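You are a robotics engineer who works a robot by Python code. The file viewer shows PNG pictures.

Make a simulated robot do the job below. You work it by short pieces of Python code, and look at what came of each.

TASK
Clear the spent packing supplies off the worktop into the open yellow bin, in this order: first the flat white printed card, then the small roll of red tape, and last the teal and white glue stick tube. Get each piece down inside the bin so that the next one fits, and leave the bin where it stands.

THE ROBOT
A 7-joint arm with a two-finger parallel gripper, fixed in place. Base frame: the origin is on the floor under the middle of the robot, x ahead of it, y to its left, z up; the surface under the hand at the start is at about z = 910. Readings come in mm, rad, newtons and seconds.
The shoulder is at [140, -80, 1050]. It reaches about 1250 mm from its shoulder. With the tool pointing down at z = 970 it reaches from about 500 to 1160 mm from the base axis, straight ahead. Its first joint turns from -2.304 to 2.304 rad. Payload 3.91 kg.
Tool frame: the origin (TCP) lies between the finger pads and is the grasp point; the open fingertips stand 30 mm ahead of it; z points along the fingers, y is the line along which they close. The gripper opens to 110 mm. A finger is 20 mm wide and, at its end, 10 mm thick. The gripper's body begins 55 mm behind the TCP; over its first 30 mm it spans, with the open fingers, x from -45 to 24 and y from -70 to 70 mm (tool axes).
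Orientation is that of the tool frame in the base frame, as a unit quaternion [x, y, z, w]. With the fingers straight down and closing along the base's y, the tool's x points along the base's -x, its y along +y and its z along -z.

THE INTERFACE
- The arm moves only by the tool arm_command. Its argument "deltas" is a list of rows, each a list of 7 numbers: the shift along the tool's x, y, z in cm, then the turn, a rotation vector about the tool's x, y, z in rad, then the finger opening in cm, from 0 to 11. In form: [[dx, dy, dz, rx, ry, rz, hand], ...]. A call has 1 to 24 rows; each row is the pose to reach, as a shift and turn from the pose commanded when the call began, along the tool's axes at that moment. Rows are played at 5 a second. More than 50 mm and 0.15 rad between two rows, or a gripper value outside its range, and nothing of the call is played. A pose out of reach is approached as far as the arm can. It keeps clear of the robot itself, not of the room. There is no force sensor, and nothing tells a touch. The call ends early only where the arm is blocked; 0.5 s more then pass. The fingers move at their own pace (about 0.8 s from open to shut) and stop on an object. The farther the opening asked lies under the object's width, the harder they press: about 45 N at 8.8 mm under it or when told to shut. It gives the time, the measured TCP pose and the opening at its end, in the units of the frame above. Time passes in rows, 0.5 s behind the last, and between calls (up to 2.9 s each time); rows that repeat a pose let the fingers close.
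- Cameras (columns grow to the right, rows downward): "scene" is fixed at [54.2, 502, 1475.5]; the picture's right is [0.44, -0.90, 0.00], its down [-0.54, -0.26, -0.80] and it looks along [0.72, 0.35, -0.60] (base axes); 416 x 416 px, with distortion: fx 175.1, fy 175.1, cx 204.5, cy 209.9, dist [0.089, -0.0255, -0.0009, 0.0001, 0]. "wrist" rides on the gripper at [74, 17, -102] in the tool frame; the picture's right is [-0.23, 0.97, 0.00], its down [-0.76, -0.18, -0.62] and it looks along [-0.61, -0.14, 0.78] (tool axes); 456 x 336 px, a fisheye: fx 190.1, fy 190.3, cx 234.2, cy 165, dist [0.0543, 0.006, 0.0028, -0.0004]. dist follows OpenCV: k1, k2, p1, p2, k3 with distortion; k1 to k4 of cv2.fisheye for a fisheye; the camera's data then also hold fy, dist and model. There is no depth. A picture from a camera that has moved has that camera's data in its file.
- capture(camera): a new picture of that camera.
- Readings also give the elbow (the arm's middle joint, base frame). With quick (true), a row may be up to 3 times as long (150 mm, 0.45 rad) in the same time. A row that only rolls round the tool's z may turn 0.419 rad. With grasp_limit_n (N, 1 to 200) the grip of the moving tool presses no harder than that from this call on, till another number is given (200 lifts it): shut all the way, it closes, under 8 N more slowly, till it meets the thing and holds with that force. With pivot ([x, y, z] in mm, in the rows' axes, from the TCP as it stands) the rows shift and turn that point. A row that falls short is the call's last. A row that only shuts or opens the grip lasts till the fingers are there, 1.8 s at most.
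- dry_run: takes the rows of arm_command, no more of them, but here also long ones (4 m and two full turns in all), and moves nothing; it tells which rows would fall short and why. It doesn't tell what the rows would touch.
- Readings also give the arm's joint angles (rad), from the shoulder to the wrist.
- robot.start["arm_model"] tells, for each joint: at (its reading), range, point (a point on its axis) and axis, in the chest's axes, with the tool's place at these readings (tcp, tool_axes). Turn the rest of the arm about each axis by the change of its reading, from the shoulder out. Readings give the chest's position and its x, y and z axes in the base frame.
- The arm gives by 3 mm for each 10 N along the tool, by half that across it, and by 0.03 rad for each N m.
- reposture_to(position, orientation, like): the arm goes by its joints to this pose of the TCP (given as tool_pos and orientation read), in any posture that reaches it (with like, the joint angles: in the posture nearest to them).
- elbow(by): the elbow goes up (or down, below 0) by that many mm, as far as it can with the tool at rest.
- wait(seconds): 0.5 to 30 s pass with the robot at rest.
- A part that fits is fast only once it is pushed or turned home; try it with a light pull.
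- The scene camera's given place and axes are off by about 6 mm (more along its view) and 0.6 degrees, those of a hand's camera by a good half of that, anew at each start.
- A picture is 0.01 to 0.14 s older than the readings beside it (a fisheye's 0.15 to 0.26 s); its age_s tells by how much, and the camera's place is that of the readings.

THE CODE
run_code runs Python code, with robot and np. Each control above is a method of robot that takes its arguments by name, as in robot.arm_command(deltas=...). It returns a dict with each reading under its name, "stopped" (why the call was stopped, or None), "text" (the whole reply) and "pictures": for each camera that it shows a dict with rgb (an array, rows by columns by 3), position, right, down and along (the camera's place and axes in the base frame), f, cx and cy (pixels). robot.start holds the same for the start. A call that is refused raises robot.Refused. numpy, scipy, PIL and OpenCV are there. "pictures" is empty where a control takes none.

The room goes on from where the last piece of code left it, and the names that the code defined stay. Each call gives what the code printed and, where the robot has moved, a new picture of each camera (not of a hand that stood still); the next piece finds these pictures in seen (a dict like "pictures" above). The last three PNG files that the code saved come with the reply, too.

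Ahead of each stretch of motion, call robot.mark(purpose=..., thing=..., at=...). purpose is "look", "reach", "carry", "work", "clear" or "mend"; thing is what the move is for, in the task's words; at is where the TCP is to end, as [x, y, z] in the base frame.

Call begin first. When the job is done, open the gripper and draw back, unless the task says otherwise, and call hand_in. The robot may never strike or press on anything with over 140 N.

Request:
begin()

```text
The code runs in /workdir/runs/start0.
t: 0.0
tool_pos: [560.0, 449.8, 1303.3]
orientation: [0.0, 1.0, 0.0, 0.001]
opening: 110.0
joint angles: [-0.918, 0.251, -0.021, 1.517, 0.005, 1.374, 0.895]
elbow: [248.9, 59.5, 1564.2]
chest position: [140.2, -0.7, 1050.3]
chest axes: [[1.0, 0.0, 0.0], [0.0, 1.0, 0.0], [0.0, 0.0, 1.0]]
at 0 s; pictures: scene, wrist
```

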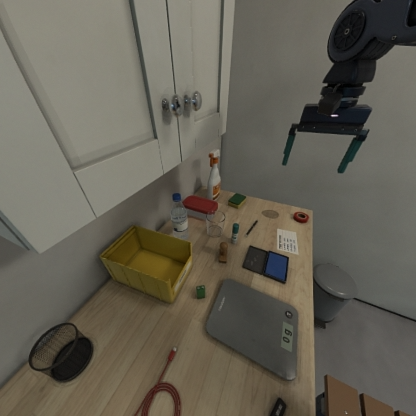

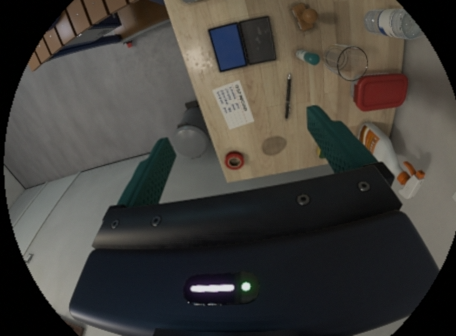

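```python
import cv2
from PIL import Image
S=robot.start
for k,v in S.items():
    if k!='pictures': print(k,v)
for c,p in S['pictures'].items():
    print(c,{k:(v if k!='rgb' else v.shape) for k,v in p.items()})
def up(p,name,box=None,s=3):
    im=Image.fromarray(p['rgb'])
    if box: im=im.crop(box)
    im=im.resize((int(im.width*s),int(im.height*s)),Image.BICUBIC); im.save(name)
up(S['pictures']['scene'],'a.png',(90,140,330,400),5)
up(S['pictures']['wrist'],'b.png',(156,0,456,220),4)
```

```text
stopped None
text t: 0.0
tool_pos: [560.0, 449.8, 1303.3]
orientation: [0.0, 1.0, 0.0, 0.001]
opening: 110.0
joint angles: [-0.918, 0.251, -0.021, 1.517, 0.005, 1.374, 0.895]
elbow: [248.9, 59.5, 1564.2]
chest position: [140.2, -0.7, 1050.3]
chest axes: [[1.0, 0.0, 0.0], [0.0, 1.0, 0.0], [0.0, 0.0, 1.0]]
t 0.0
tool_pos [560.0, 449.8, 1303.3]
orientation [0.0, 1.0, 0.0, 0.001]
opening 110.0
joint angles [-0.918, 0.251, -0.021, 1.517, 0.005, 1.374, 0.895]
elbow [248.9, 59.5, 1564.2]
chest position [140.2, -0.7, 1050.3]
chest axes [[1.0, 0.0, 0.0], [0.0, 1.0, 0.0], [0.0, 0.0, 1.0]]
arm_model {'at': [-0.91717, 0.2515, -0.02147, 1.51617, 0.00541, 1.37375, 0.89535], 'range': [[-2.25147, 2.25147], [-1.46608, 2.05949], [-2.56563, 2.56563], [0.03491, 2.56563], [-2.86234, 2.86234], [-2.00713, 2.00713], [-3.00197, 3.00197]], 'point': [[0.0, -80.0, -169.8], [0.0, -80.0, 0.2], [24.5, -47.9, 157.3], [108.8, 60.5, 512.9], [212.0, 189.7, 525.3], [420.1, 449.5, 458.9], [420.1, 449.5, 388.9]], 'axis': [[0.0, 0.0, -1.0], [-0.7939, 0.608, 0.0], [0.1513, 0.1976, 0.9685], [-0.7811, 0.6244, -0.0054], [0.6132, 0.7653, -0.1956], [-0.7804, 0.6253, -0.0001], [0.0001, 0.0, -1.0]], 'slides': [False, False, False, False, False, False, False], 'tcp': [420.2, 449.5, 253.9], 'tool_axes': [[-1.0, 0.0, -0.0001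], [0.0, 1.0, 0.0], [0.0001, 0.0, -1.0]]}
scene {'position': array([  54.2,  502. , 1475.5]), 'right': array([ 0.4354, -0.9002,  0.    ]), 'down': array([-0.5399, -0.2611, -0.8002]), 'along': array([ 0.7204,  0.3484, -0.5998]), 'f': 175.1, 'cx': 204.5, 'cy': 209.9, 'fy': 175.1, 'dist': array([ 0.089 , -0.0255, -0.0009,  0.0001,  0.    ]), 'model': 'radial', 'age_s': 0.046, 'rgb': (416, 416, 3)}
wrist {'position': array([ 486.4,  467.2, 1405.2]), 'right': array([ 2.264e-01,  9.741e-01, -3.000e-04]), 'down': array([ 0.7616, -0.1768,  0.6234]), 'along': array([ 0.6072, -0.1414, -0.7818]), 'f': 190.1, 'cx': 234.2, 'cy': 165.0, 'fy': 190.3, 'dist': array([ 0.0543,  0.006 ,  0.0028, -0.0004]), 'model': 'fisheye', 'age_s': 0.171, 'rgb': (336, 456, 3)}
at 0 s; pictures: a.png, b.png
```

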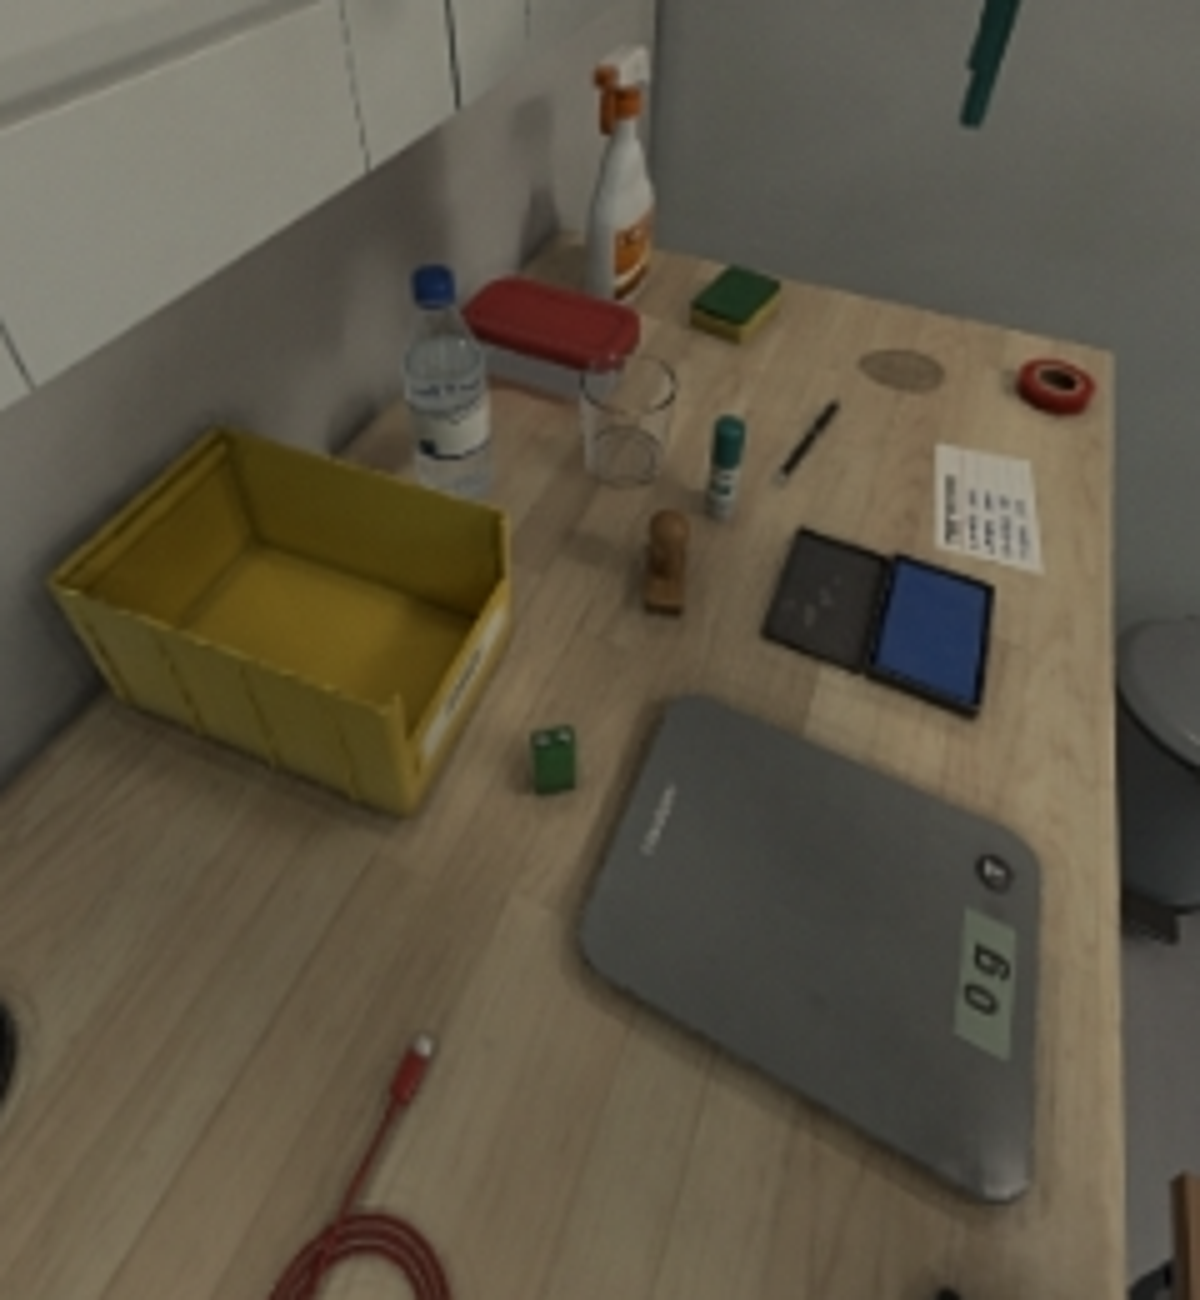

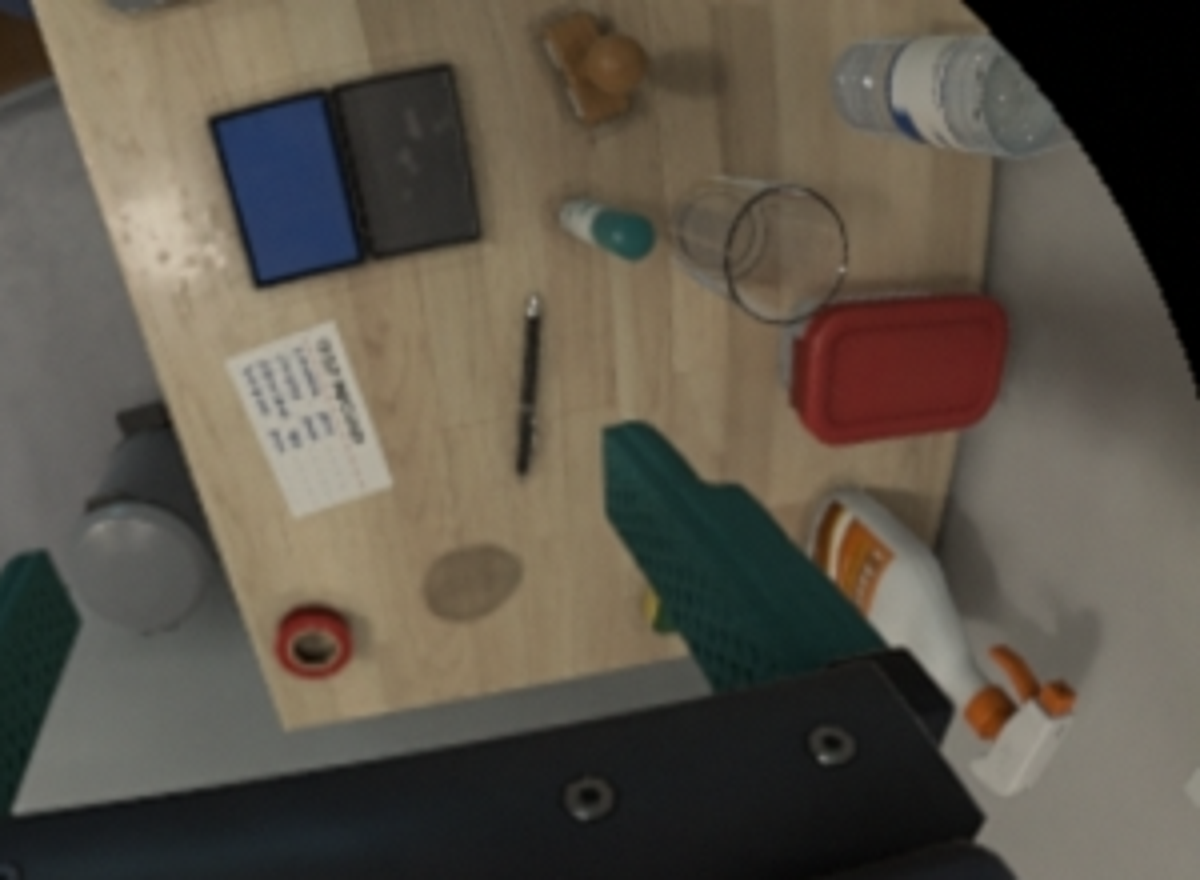

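```python
from scipy.spatial.transform import Rotation as Rot
from PIL import ImageDraw
def Km(p): return np.array([[p['f'],0,p['cx']],[0,p['fy'],p['cy']],[0,0,1.]])
def Rm(p): return np.stack([p['right'],p['down'],p['along']],1)
def proj(p,P):
    P=np.asarray(P,float); sh=P.shape[:-1]
    c=(P.reshape(-1,3)-p['position'])@Rm(p)
    d=p['dist']
    if p['model']=='fisheye':
        r=np.hypot(c[:,0],c[:,1])+1e-9; th=np.arctan2(r,c[:,2])
        td=th*(1+d[0]*th**2+d[1]*th**4+d[2]*th**6+d[3]*th**8)
        x=c[:,0]/r*td;y=c[:,1]/r*td
    else:
        a=c[:,0]/c[:,2];b=c[:,1]/c[:,2];r2=a*a+b*b
        k=1+d[0]*r2+d[1]*r2**2+d[4]*r2**3
        x=a*k+2*d[2]*a*b+d[3]*(r2+2*a*a); y=b*k+d[2]*(r2+2*b*b)+2*d[3]*a*b
        bad=(c[:,2]<=0)|(r2>3.5); x[bad]=-99;y[bad]=-99
    return np.stack([x*p['f']+p['cx'],y*p['fy']+p['cy']],1).reshape(*sh,2)
def ray(p,uv):
    uv=np.array([[uv]],float)
    if p['model']=='fisheye':
        x=(uv[0,0,0]-p['cx'])/p['f'];y=(uv[0,0,1]-p['cy'])/p['fy'];td=np.hypot(x,y);th=td;d=p['dist']
        for i in range(30): th=td/(1+d[0]*th**2+d[1]*th**4+d[2]*th**6+d[3]*th**8)
        v=np.array([x/td*np.sin(th),y/td*np.sin(th),np.cos(th)])
    else:
        n=cv2.undistortPointsIter(uv,Km(p),p['dist'],None,None,(3,100,1e-9))[0,0]; v=np.array([n[0],n[1],1]); v/=np.linalg.norm(v)
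    return Rm(p)@v
def hit(p,uv,z):
    r=ray(p,uv); return p['position']+r*(z-p['position'][2])/r[2]
def tri(obs):
    A=np.zeros((3,3));b=np.zeros(3)
    for p,uv in obs:
        r=ray(p,uv);M=np.eye(3)-np.outer(r,r);A+=M;b+=M@p['position']
    X=np.linalg.solve(A,b)
    return X,[np.round(proj(p,X)-uv,1) for p,uv in obs]
def top(p,name,x0,x1,y0,y1,z=910,s=1.5,step=50):
    # picture: x to the right, y up
    xs=np.arange(x0,x1,1/s);ys=np.arange(y1,y0,-1/s)
    X,Y=np.meshgrid(xs,ys);uv=proj(p,np.stack([X,Y,np.full_like(X,z)],-1)).astype(np.float32)
    im=cv2.remap(p['rgb'],uv[...,0],uv[...,1],cv2.INTER_CUBIC)
    im=Image.fromarray(im);d=ImageDraw.Draw(im,'RGBA')
    for x in range(int(np.ceil(x0/step))*step,int(x1),step):
        d.line([((x-x0)*s,0),((x-x0)*s,im.height)],fill=(0,255,255,70));d.text(((x-x0)*s+2,2),str(x),fill=(255,255,0))
    for y in range(int(np.ceil(y0/step))*step,int(y1),step):
        d.line([(0,(y1-y)*s),(im.width,(y1-y)*s)],fill=(0,255,255,70));d.text((2,(y1-y)*s+2),str(y),fill=(255,255,0))
    im.save(name);return im
s0=S['pictures']['scene'];w0=S['pictures']['wrist']
top(s0,'a.png',100,1300,150,1050,s=1)
top(w0,'b.png',100,1300,150,1050,s=1)
fs=lambda x,y:np.array([90+x/5-.5,140+y/5-.5]);fw=lambda x,y:np.array([156+x/4-.5,y/4-.5])
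for n,a,b in [('c1',(936,444),(393,485)),('c2',(1031,459),(298,517)),('c3',(1043,573),(226,362)),('c4',(935,549),(333,321)),('corner',(1113,351),(287,730)),('glue top',(730,423),(632,237)),('tape',(1058,377),(313,644)),('stain',(901,371),(472,582)),('stamp',(670,527),(614,64))]:
    print(n,*tri([(s0,fs(*a)),(w0,fw(*b))]),hit(s0,fs(*a),910).round(),hit(w0,fw(*b),910).round())
```

```text
c1 [710.59271841 467.87680893 942.7927456 ] [array([-0.1, -0. ]), array([-0.2,  0.1])] [751. 465. 910.] [726. 469. 910.]
c2 [716.04740862 398.69841879 950.63024401] [array([-0.9, -0.2]), array([-1.2,  0.3])] [768. 387. 910.] [737. 396. 910.]
c3 [605.90502607 379.5907468  935.28074543] [array([-0.9, -0.2]), array([-1.1,  0.3])] [632. 371. 910.] [612. 378. 910.]
c4 [596.48395909 451.88067601 933.22075794] [array([-0.3, -0.1]), array([-0.4,  0.1])] [620. 449. 910.] [602. 452. 910.]
corner [895.71816096 344.27168359 960.59880239] [array([-1.2, -0.1]), array([-1.4,  0.4])] [980. 323. 910.] [941. 336. 910.]
glue top [ 558.25733357  611.52682865 1029.34147921] [array([0.7, 0.6]), array([1.8, 0.2])] [695. 645. 910.] [580. 652. 910.]
tape [799.66856665 390.35933469 981.56167328] [array([-0.7, -0.1]), array([-0.9,  0.2])] [908. 371. 910.] [852. 380. 910.]
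stain [794.59575343 511.47649542 949.57173819] [array([0. , 0.1]), array([0.1, 0.1])] [851. 512. 910.] [821. 515. 910.]
stamp [474.14166026 625.59431948 990.79661991] [array([0.8, 0.6]), array([1.8, 0.1])] [546. 650. 910.] [471. 652. 910.]
at 0 s; pictures: a.png, b.png
```

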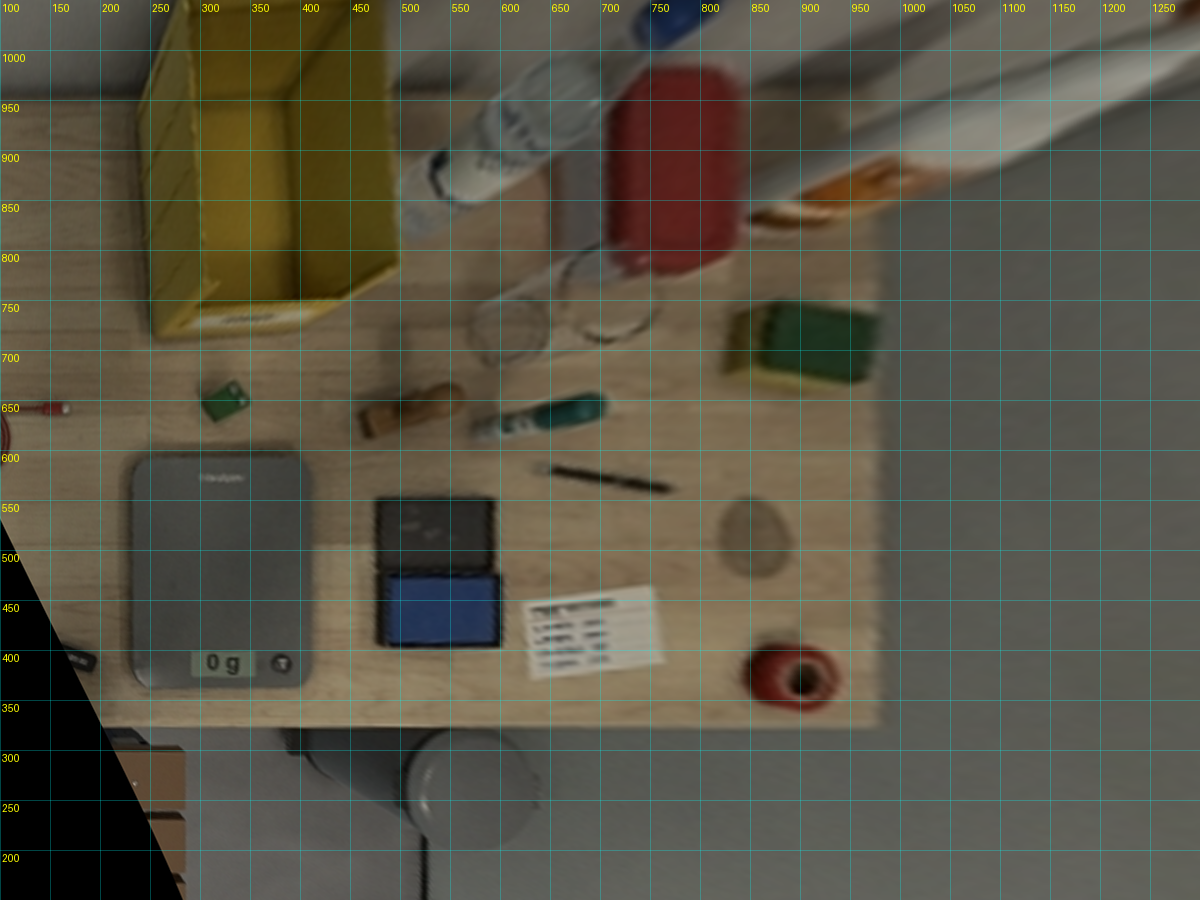

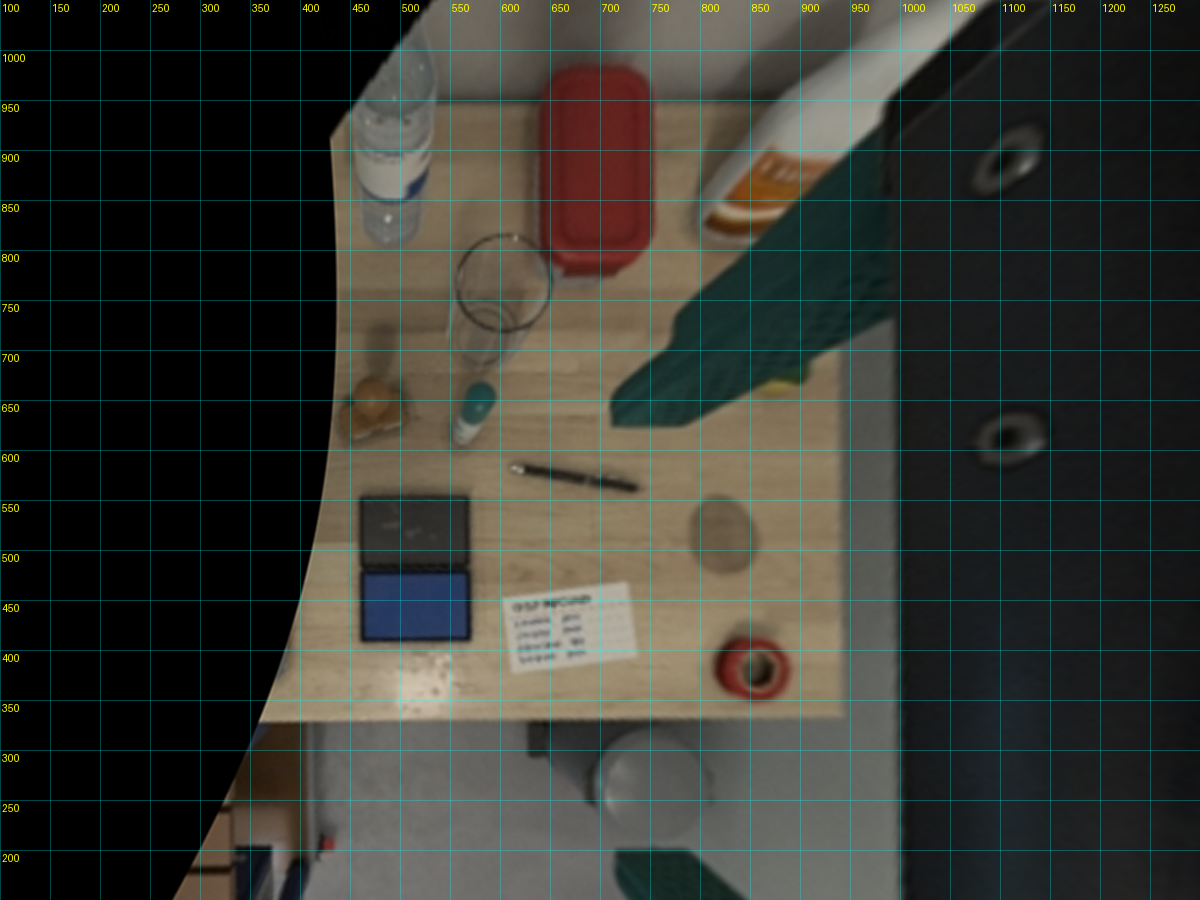

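```python
up(s0,'a.png',(0,0,416,416),3)
up(s0,'b.png',(95,215,205,310),10)
from scipy.spatial.transform import Slerp
R0=Rot.from_quat([0,1,0,0])
def ori(az,pitch=90,roll=0):
    # az: azimuth the hand points/leans to (tool y lies in that vertical plane); pitch: 90 = straight down, 0 = level
    return Rot.from_euler('z',az-90,degrees=True)*Rot.from_euler('x',90-pitch,degrees=True)*R0*Rot.from_euler('z',roll,degrees=True)
cmd={'p':np.array([560.,450.,1303.5]),'R':R0,'g':110.}
def rows_of(poses,base=None):
    b=base or cmd
    return [[*(b['R'].inv().apply(np.array(p)-b['p'])/10),*(b['R'].inv()*R).as_rotvec(),float(np.clip(g/10,0,11))] for p,R,g in poses]
def plan(wps,v=42.,w=0.13,blend=0.35,ramp=2.0,base=None):
    b=base or cmd
    W=[(b['p'],b['R'],b['g'])]+[(np.array(p,float),R,g) for p,R,g in wps]
    L=[max(np.linalg.norm(W[i+1][0]-W[i][0])/v,(W[i][1].inv()*W[i+1][1]).magnitude()/w,1e-3) for i in range(len(W)-1)]
    T=np.r_[0,np.cumsum(L)]
    P=np.array([x[0] for x in W]);G=np.array([x[2] for x in W],float);sl=Slerp(T,Rot.concatenate([x[1] for x in W]))
    def lin(t): return np.array([np.interp(t,T,P[:,k]) for k in range(3)]),sl(float(np.clip(t,0,T[-1])))
    def mix(a,b,s): return a[0]*(1-s)+b[0]*s, a[1]*Rot.from_rotvec((a[1].inv()*b[1]).as_rotvec()*s)
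    def at(t):
        for i in range(1,len(W)-1):
            h=blend*min(L[i-1],L[i])
            if h>0 and abs(t-T[i])<h:
                s=(t-T[i]+h)/(2*h);a,m,c=lin(T[i]-h),lin(T[i]),lin(T[i]+h)
                return mix(mix(a,m,s),mix(m,c,s),s)
        return lin(t)
    n=max(int(np.ceil(T[-1]+ramp)),2)
    k=np.arange(n)+.5; sp=np.minimum(1,np.minimum(k,n-k)/max(ramp,1e-3)); ts=np.cumsum(sp);ts=ts/ts[-1]*T[-1]
    return [(*at(t),float(np.interp(t,T,G))) for t in ts]
log=[]
def play(poses,**kw):
    assert len(poses)<=24,len(poses)
    r=robot.arm_command(deltas=[[float(x) for x in row] for row in rows_of(poses)],**kw)
    cmd['p'],cmd['R'],cmd['g']=np.array(poses[-1][0],float),poses[-1][1],poses[-1][2]
    log.append(r)
    print('rows',len(poses),'t',r['t'],'stopped',r['stopped'],'pos',r['tool_pos'],'err',np.round(np.array(r['tool_pos'])-cmd['p'],1),'rot err',np.round((Rot.from_quat(r['orientation'])*cmd['R'].inv()).as_rotvec(),3),'open',r['opening'],'q',r['joint angles'],'elbow',r['elbow'])
    return r
def dry(poses):
    r=robot.dry_run(deltas=[[float(x) for x in row] for row in rows_of(poses)]);print(r['text']);return r
u8=np.array([np.cos(np.radians(8)),np.sin(np.radians(8)),0])
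ps=plan([(np.array([669,424,995])+10*u8,ori(8),75)])
print(len(ps));r=dry(ps);print(r.keys())
u=np.array([np.cos(np.radians(65)),np.sin(np.radians(65)),0])
r=dry([(np.array([669,424,995]),ori(8),75),((675,360,940),ori(65),75),((640,260,1000),ori(65,45),50),((620,240,910),ori(65,0),40),((645,297,910),ori(65,0),40),((600,350,1100),ori(70,10),0),((320,650,1100),ori(90,45),0),((320,810,1010),ori(90,55),0)])
for n,uv in [('cab bottom front far',(222,134)),('cab bottom front mid',(160,175)),('cab bottom front near',(97,217)),('near end',(35,250))]:
    d=ray(s0,uv);print(n,d.round(3),[ (s0['position']+d*(y-502)/d[1]).round() for y in (600,630,660)])
```

```text
14
every row is in reach
dict_keys(['stopped', 'text', 'every row is in reach', 'pictures'])
every row is in reach
cab bottom front far [ 0.91   0.34  -0.237] [array([ 316.,  600., 1407.]), array([ 397.,  630., 1386.]), array([ 477.,  660., 1365.])]
cab bottom front mid [ 0.683  0.597 -0.421] [array([ 166.,  600., 1406.]), array([ 201.,  630., 1385.]), array([ 235.,  660., 1364.])]
cab bottom front near [ 0.377  0.751 -0.542] [array([ 103.,  600., 1405.]), array([ 118.,  630., 1383.]), array([ 133.,  660., 1362.])]
near end [ 0.149  0.812 -0.564] [array([  72.,  600., 1408.]), array([  78.,  630., 1387.]), array([  83.,  660., 1366.])]
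at 0 s; pictures: scene, wrist, a.png, b.png
```

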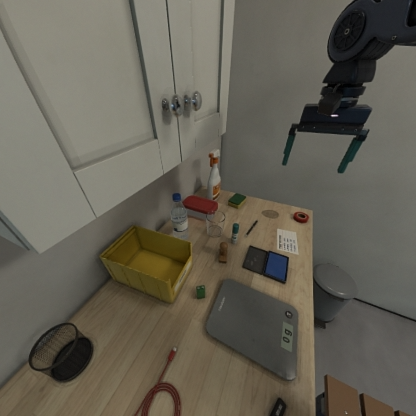

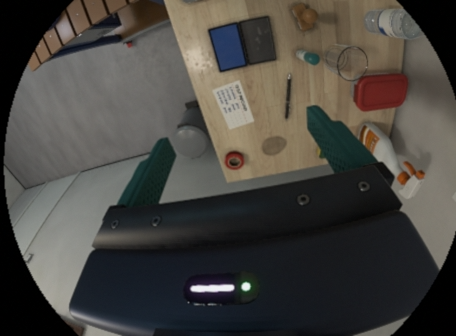

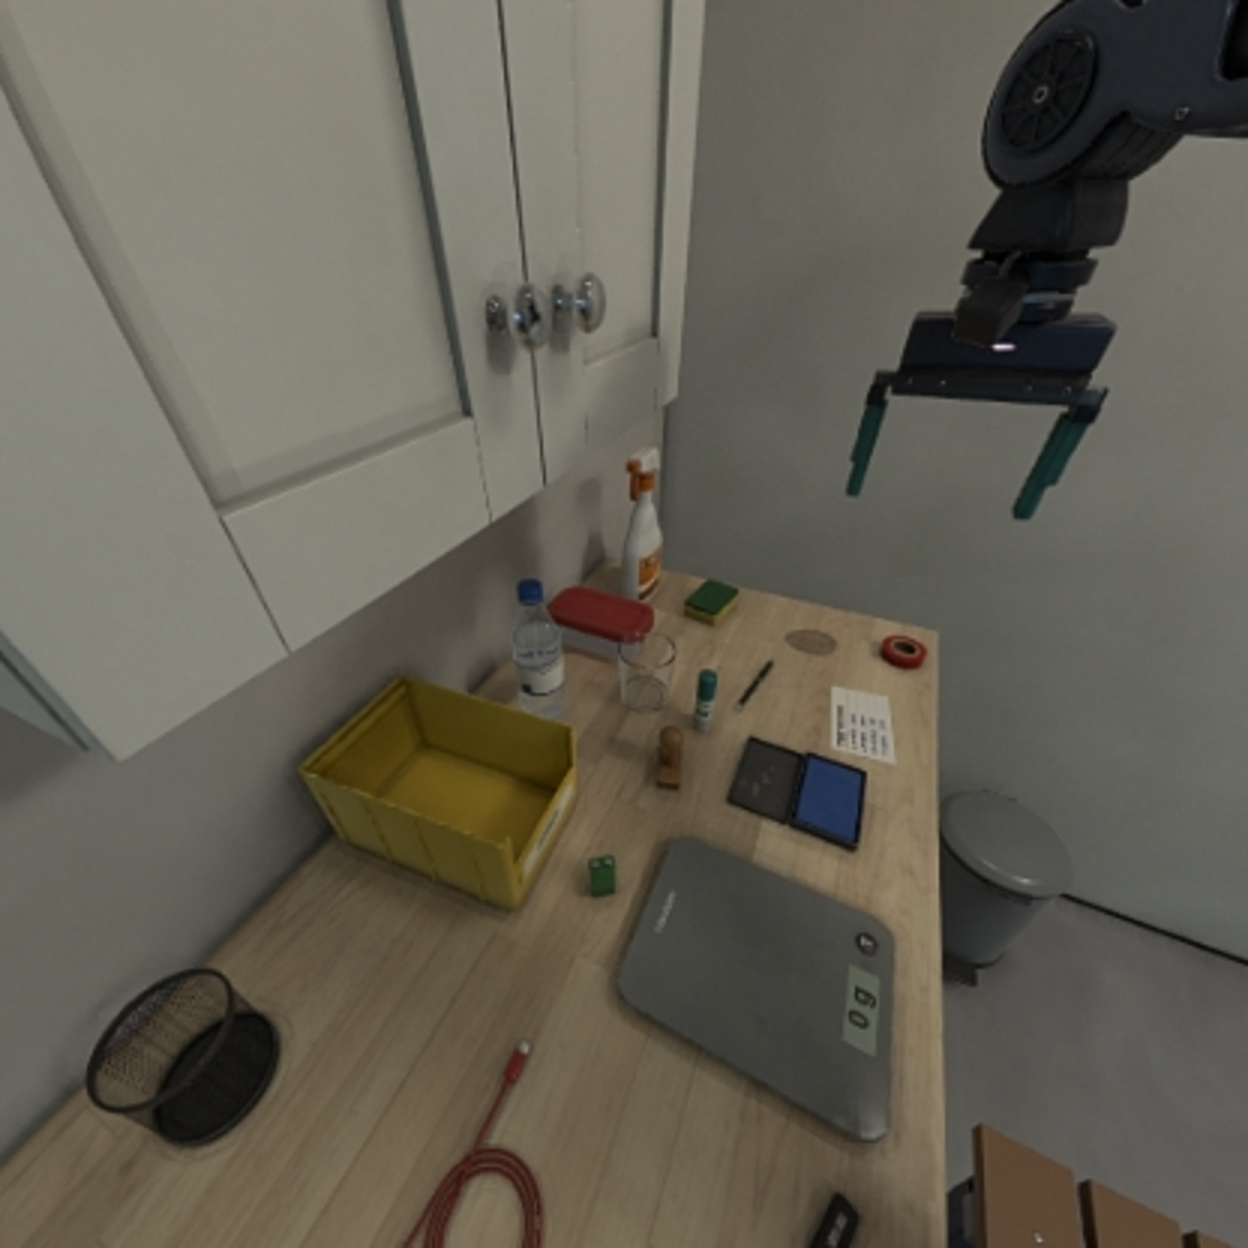

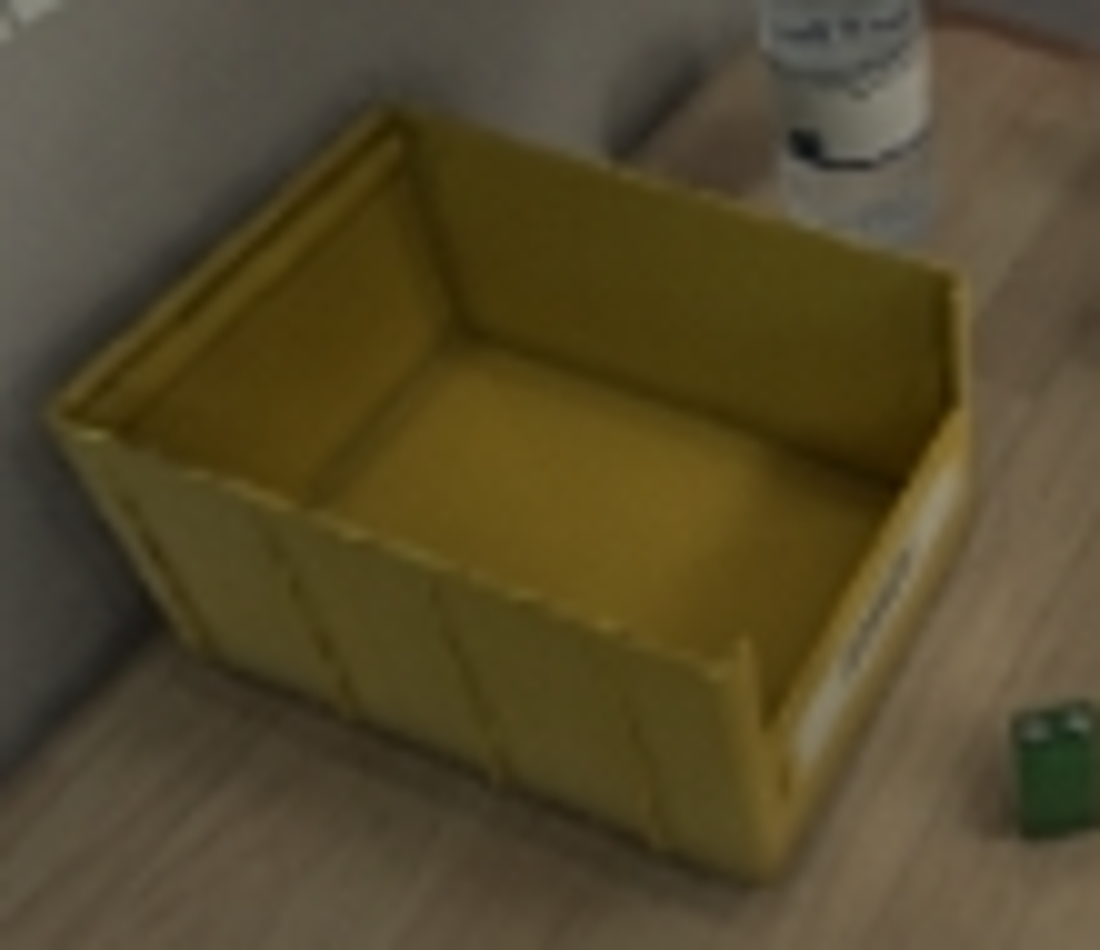

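```python
tgt=np.array([669,424,990])+10*u8
robot.mark(purpose="reach",thing="flat white printed card",at=tgt.tolist())
r=play(plan([(tgt,ori(8),75)]))
```

```text
rows 14 t 3.5 stopped None pos [678.0, 424.9, 990.3] err [-0.9 -0.5  0.3] rot err [-0.     0.003  0.   ] open 74.7 q [-0.948, 0.581, -0.265, 1.702, 0.19, 0.888, 2.033] elbow [342.8, 183.1, 1477.3]
at 4 s; pictures: scene, wrist
```

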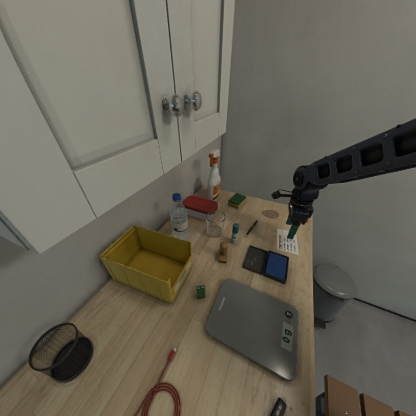

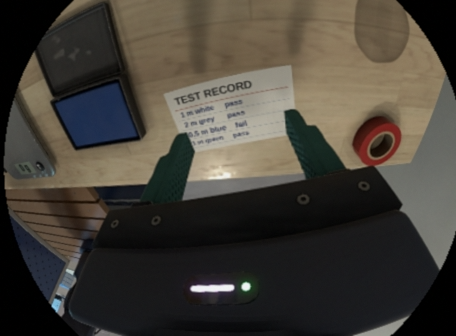

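```python
w1=seen['wrist'];s1=seen['scene'];r1=r
print({k:v for k,v in w1.items() if k!='rgb'})
up(w1,'a.png',(0,0,456,220),3)
up(w1,'b.png',(150,50,330,170),7)
top(w1,'c.png',420,980,280,620,s=2.2)
```

```text
{'position': array([ 686.1,  501.2, 1092.4]), 'right': array([ 0.996 , -0.0896, -0.0042]), 'down': array([-0.0674, -0.779 ,  0.6234]), 'along': array([-0.0591, -0.6206, -0.7819]), 'f': 190.1, 'cx': 234.2, 'cy': 165.0, 'fy': 190.3, 'dist': array([ 0.0543,  0.006 ,  0.0028, -0.0004]), 'model': 'fisheye', 'age_s': 0.173}
at 4 s; pictures: a.png, b.png, c.png
```

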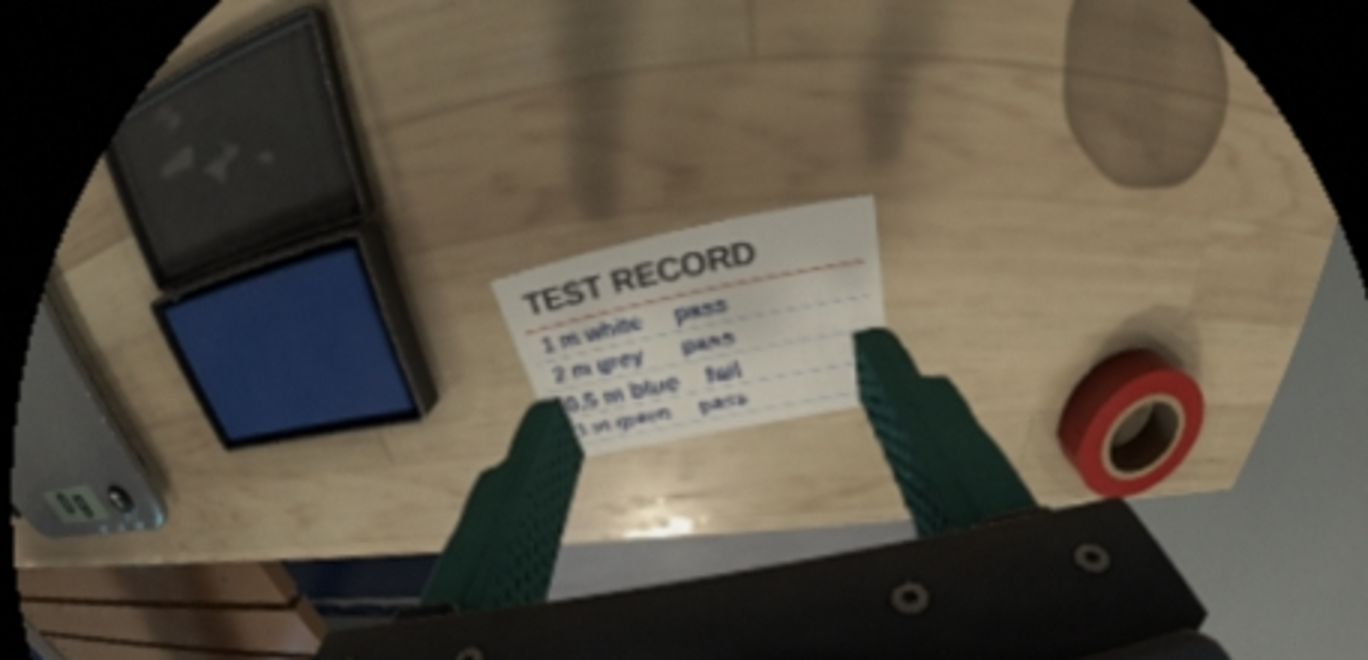

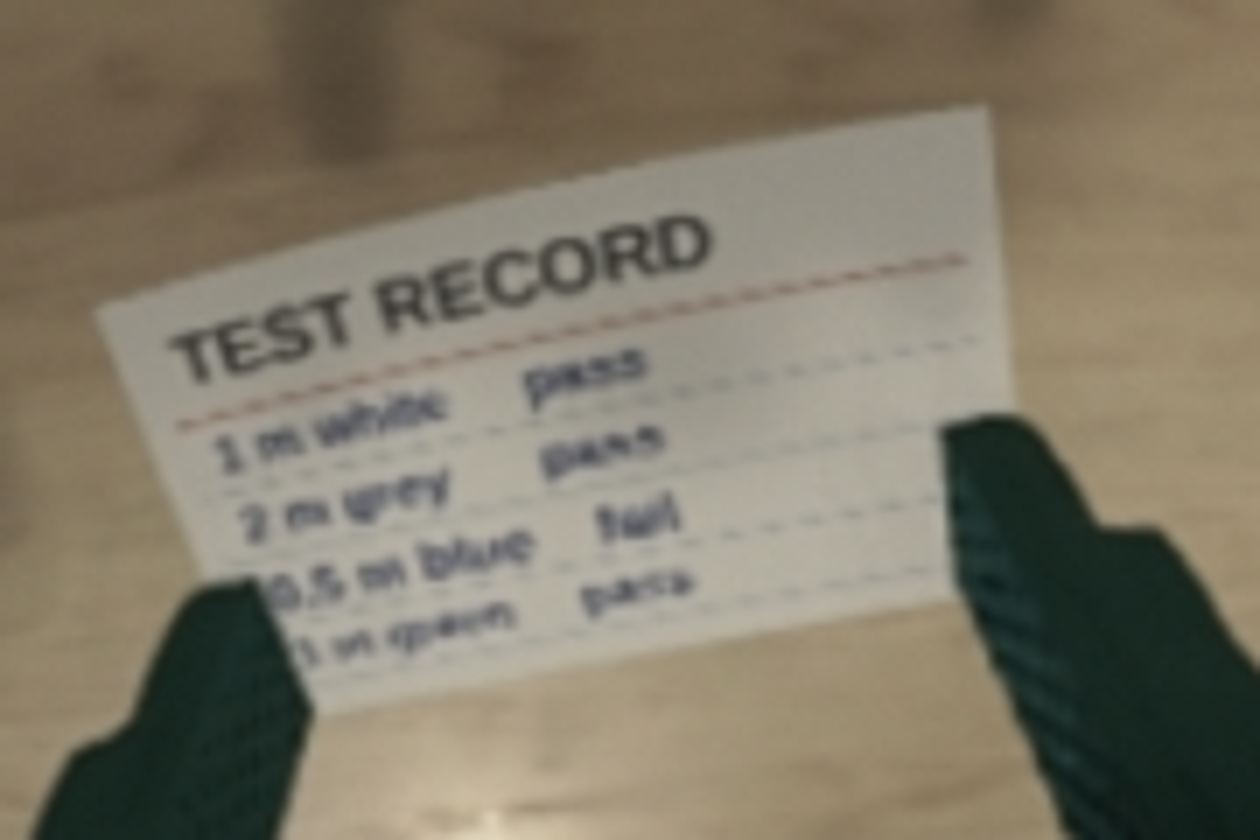

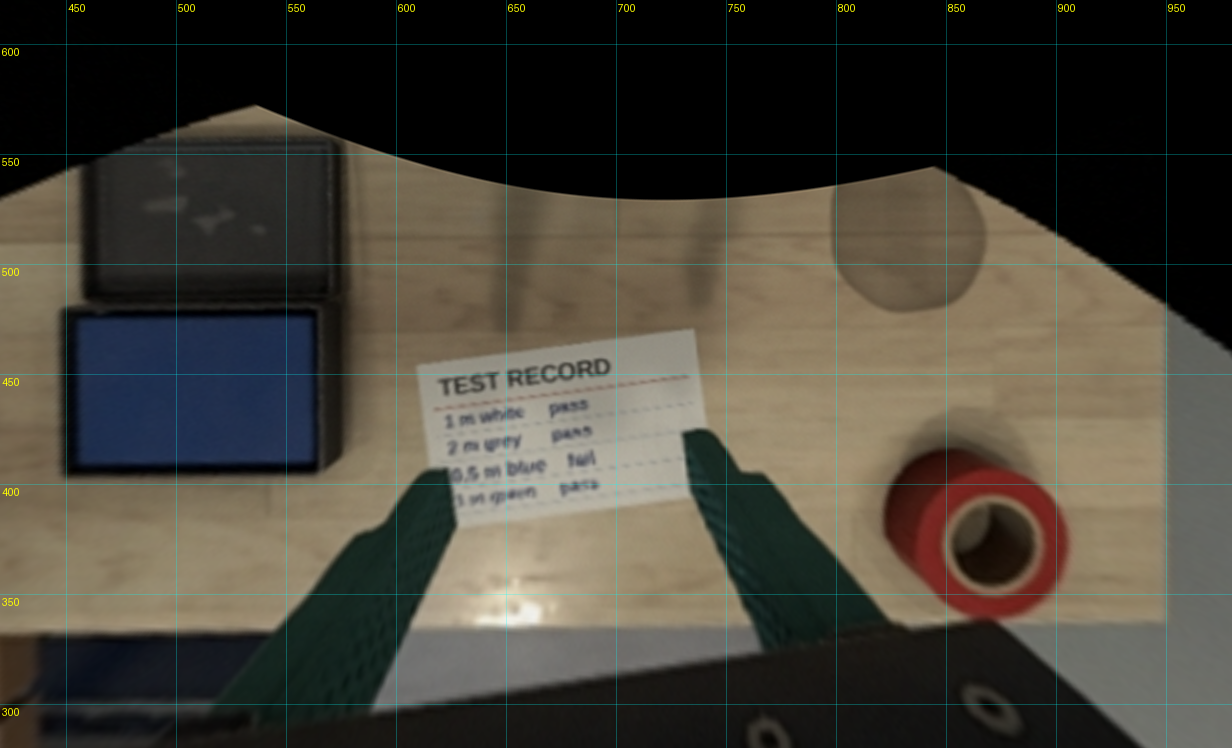

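```python
from scipy.optimize import least_squares
def toolpose(r): return np.array(r['tool_pos']),Rot.from_quat(r['orientation'])
def corr(p,d):
    q=dict(p);R=Rm(p);q['position']=p['position']+R@d[:3];R2=R@Rot.from_rotvec(d[3:]).as_matrix()
    q['right'],q['down'],q['along']=R2.T;return q
fb=lambda x,y:np.array([150+x/7-.5,50+y/7-.5]);fa=lambda x,y:np.array([x/3-.5,y/3-.5])
for rr,w in((S,w0),(r1,w1)):
    P,R=toolpose(rr);g=rr['opening']
    pts=[P+R.apply([a,b*g/2,30]) for b in(-1,1) for a in(10,-10)]
    print(proj(w,pts).round(1))
print(fb(252,579),fb(315,712),fb(940,428),fb(953,580))
print(fw(47,549),fw(80,622),fw(602,428),fw(603,513))
P,R=toolpose(S);print(proj(s0,[P+R.apply([0,b*60,30]) for b in(-1,1)]).round(1),fa(1021,519),fa(852,496))
up(w0,'a.png',(140,120,200,190),12);up(w0,'b.png',(290,90,350,160),12)
```

```text
[[166.9 139.8]
 [176.1 158.6]
 [301.3 111.9]
 [302.3 134.2]]
[[185.6 136.2]
 [194.  155.6]
 [278.1 116.8]
 [280.6 138.8]]
[185.5        132.21428571] [194.5        151.21428571] [283.78571429 110.64285714] [285.64285714 132.35714286]
[167.25 136.75] [175.5 155. ] [306.  106.5] [306.25 127.75]
[[335.7 176.3]
 [282.5 168.4]] [339.83333333 172.5       ] [283.5        164.83333333]
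at 4 s; pictures: a.png, b.png
```

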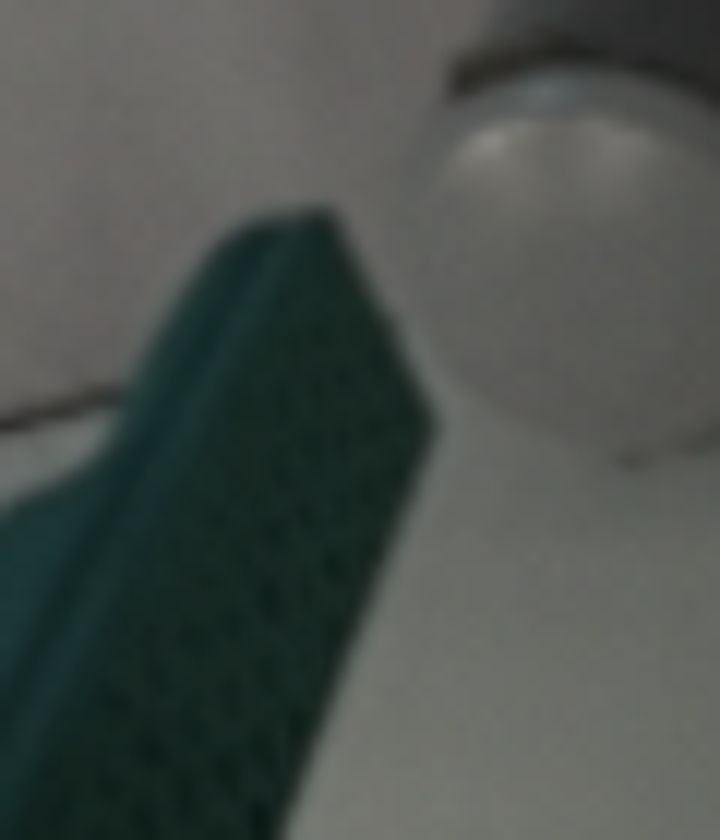

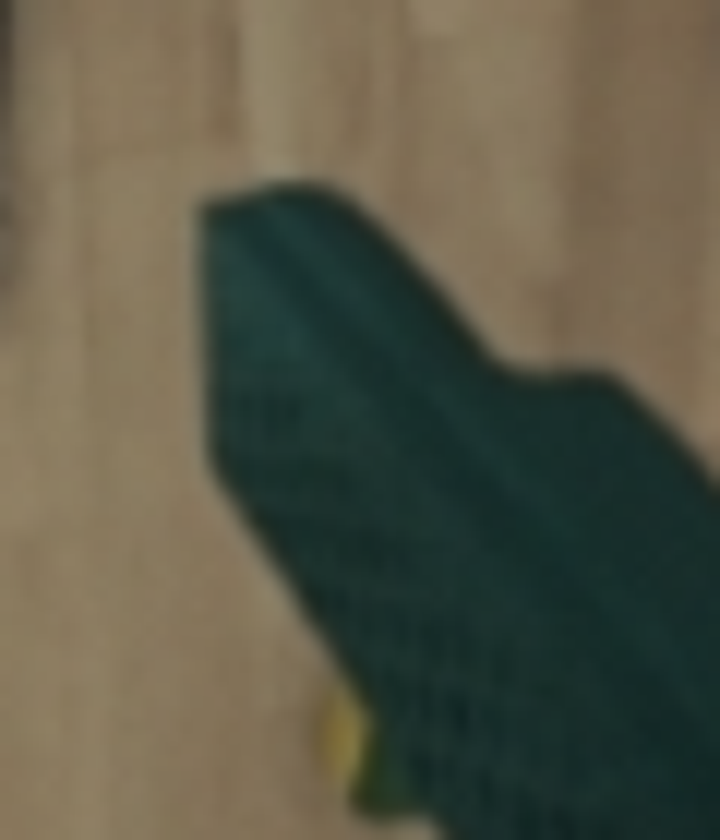

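```python
views={'s0':('s',s0,S),'w0':('w',w0,S),'w1':('w',w1,r1)}
# points on the worktop: name -> list of (view, uv)
TP={'c1':[('s0',fs(936,444)),('w0',fw(393,485)),('w1',fb(988,104))],
    'c2':[('s0',fs(1031,459)),('w0',fw(298,517))],
    'c3':[('s0',fs(1043,573)),('w0',fw(226,362))],
    'c4':[('s0',fs(935,549)),('w0',fw(333,321)),('w1',fb(94,309))],
    'corner':[('s0',fs(1113,351)),('w0',fw(287,730)),('w1',fa(1233,488))],
    'stain':[('s0',fs(901,371)),('w0',fw(472,582))]}
FP={'tape':[('s0',fs(1058,377)),('w0',fw(313,644)),('w1',fa(1143,437))],
    'glue':[('s0',fs(730,423)),('w0',fw(632,237))],
    'stamp':[('s0',fs(670,527)),('w0',fw(614,64))],
    'pad1':[('s0',fs(975,708)),('w0',fw(210,118)),('w1',fa(226,449))],
    'pad2':[('s0',fs(995,586)),('w0',fw(256,289)),('w1',fa(421,418))]}
# tool points: (view, tool xyz, uv, sigma)
KP=[('w0',[10,-55,30],(167,136.7),.7),('w0',[-10,-55,30],(176,155),.7),('w0',[10,55,30],(306.2,106.5),.7),('w0',[-10,55,30],(306.8,127.9),.7),
    ('w1',[10,-37.5,30],fb(252,579),.7),('w1',[-10,-37.5,30],fb(315,712),.7),('w1',[10,37.5,30],fb(940,428),.7),('w1',[-10,37.5,30],fb(953,580),.7),
    ('s0',[0,-60,30],fa(1022,516),1.),('s0',[0,60,30],fa(852,493),1.)]
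ZT=[910,8]
def BA(show=True):
    tn=list(TP);fn=list(FP)
    x0=np.r_[np.zeros(12),910,0,0,np.concatenate([hit(views[TP[n][-1][0]][1],TP[n][-1][1],910)[:2] for n in tn]),np.concatenate([tri([(views[v][1],uv) for v,uv in FP[n]])[0] for n in fn])]
    def un(x):
        cams={k:corr(p,x[:6] if t=='s' else x[6:12]) for k,(t,p,_) in views.items()}
        pts={n:np.r_[x[15+2*i:17+2*i],x[12]] for i,n in enumerate(tn)};o=15+2*len(tn)
        pts.update({n:x[o+3*i:o+3*i+3] for i,n in enumerate(fn)});return cams,pts
    def res(x,lab=False):
        cams,pts=un(x);out=[];L=[]
        for D,sg in((TP,.5),(FP,.8)):
            for n in D:
                for v,uv in D[n]: e=proj(cams[v],pts[n])-uv;out+=list(e/sg);L.append((n,v,e.round(1)))
        for v,t,uv,sg in KP:
            P,R=toolpose(views[v][2]);t=np.array(t,float)+[np.sign(t[0])*x[13],0,x[14]]
            e=proj(cams[v],P+R.apply(t))-uv;out+=list(e/sg);L.append((t.round(),v,e.round(1)))
        out+=list(x[:3]/[4,4,7])+list(x[3:6]/.008)+list(x[6:9]/3)+list(x[9:12]/.005)+[(x[12]-ZT[0])/ZT[1],x[13]/1,x[14]/.7]
        return L if lab else np.array(out)
    s=least_squares(res,x0,x_scale=np.r_[[1]*3,[.003]*3,[1]*3,[.003]*3,np.ones(len(x0)-12)],loss='soft_l1',f_scale=2)
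    sd=np.sqrt(np.diag(np.linalg.inv(s.jac.T@s.jac)));x=s.x;cams,pts=un(x)
    print('scene',x[:3].round(1),np.degrees(x[3:6]).round(2),'wrist',x[6:9].round(1),np.degrees(x[9:12]).round(2),'z',x[12].round(1),'+-',sd[12].round(1),x[13:15].round(1))
    print({n:p.round(1).tolist() for n,p in pts.items()})
    if show:
        for l in res(x,True):
            if abs(l[2]).max()>.7: print(l)
    return x[:6],x[6:12],x[12],pts
ds,dw,zt,pts=BA()
for a,b in(('c1','c2'),('c2','c3'),('c3','c4'),('c4','c1')):print(a,b,np.linalg.norm(pts[a]-pts[b]).round(1))
top(corr(w1,dw),'c.png',560,980,300,520,z=zt,s=3)
```

```text
scene [ 3.6  1.9 12.9] [-0.82 -0.15  0.13] wrist [-1.9  2.7  6.1] [-0.15 -0.13  0.42] z 908.9 +- 2.0 [-0.7 -0.2]
{'c1': [732.6, 464.7, 908.9], 'c2': [743.1, 391.8, 908.9], 'c3': [618.1, 374.6, 908.9], 'c4': [607.6, 448.9, 908.9], 'corner': [946.8, 330.4, 908.9], 'stain': [827.4, 510.8, 908.9], 'tape': [845.8, 380.6, 928.9], 'glue': [569.4, 613.7, 1005.7], 'stamp': [481.2, 627.2, 970.5], 'pad1': [467.8, 409.2, 923.1], 'pad2': [573.3, 409.1, 924.4]}
(array([  9., -38.,  30.]), 'w1', array([0.8, 0. ]))
(array([ 9., 38., 30.]), 'w1', array([-1.1,  0.6]))
c1 c2 73.6
c2 c3 126.2
c3 c4 75.0
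c4 c1 126.0
at 4 s; pictures: c.png
```

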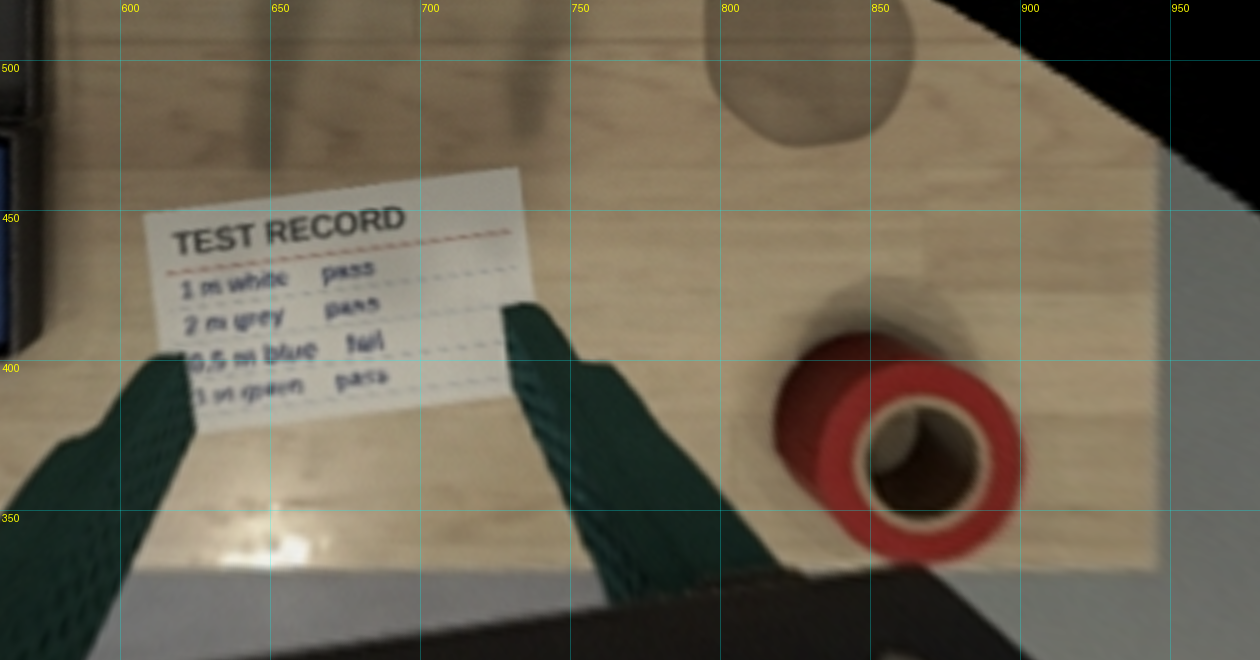

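```python
def U(a): return np.array([np.cos(np.radians(a)),np.sin(np.radians(a)),0])
C=np.array([675.4,420,0]);tgt=C+9*U(7.5)+[0,0,937]
robot.mark(purpose="reach",thing="flat white printed card",at=tgt.tolist())
ps=[(tgt+(cmd['p']-tgt)*[a,a,0]+[0,0,h],ori(7.5),75) for a,h in((.7,45),(.3,30),(0,17),(0,8),(0,3),(0,0))]
r=play(ps)
```

```text
rows 6 t 5.2 stopped None pos [684.5, 421.0, 941.0] err [ 0.2 -0.2  4. ] rot err [ 0.003  0.    -0.001] open 74.6 q [-0.93, 0.637, -0.255, 1.723, 0.211, 0.808, 2.018] elbow [358.0, 199.0, 1458.0]
at 5 s; pictures: scene, wrist
```

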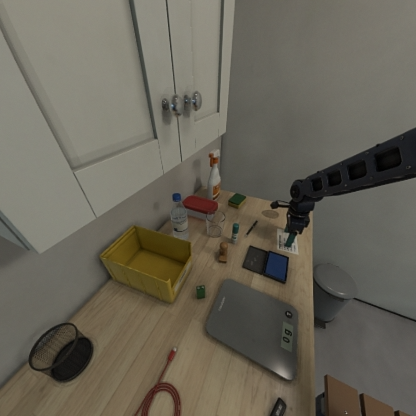

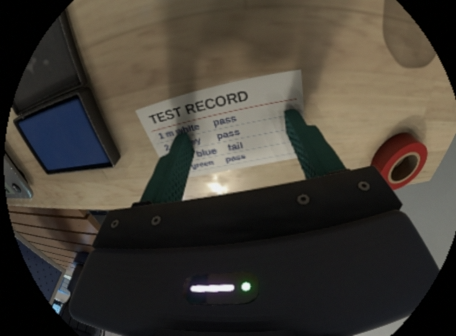

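```python
w2=seen['wrist'];s2=seen['scene'];r2=r
up(w2,'a.png',(120,55,330,185),6)
Cf=np.array([682,350,0.]);n=13;ps=[]
for i in range(1,n+1):
    s=i/n;s=s*s*(3-2*s)*.7+.3*s
    sr=s+.25*s*(1-s);st=s-.25*s*(1-s)
    a=7.5+(66-7.5)*sr
    ps.append((C+(Cf-C)*st+9*U(a)+[0,0,938.4],ori(a),75))
robot.mark(purpose="work",thing="flat white printed card",at=ps[-1][0].tolist())
r=play(ps)
```

```text
rows 13 t 8.1 stopped None pos [687.7, 359.8, 941.8] err [2.  1.6 3.4] rot err [ 0.004 -0.001  0.002] open 74.6 q [-0.682, 0.569, -0.009, 1.824, 0.01, 0.747, 1.087] elbow [395.8, 125.8, 1481.4]
at 8 s; pictures: scene, wrist, a.png
```

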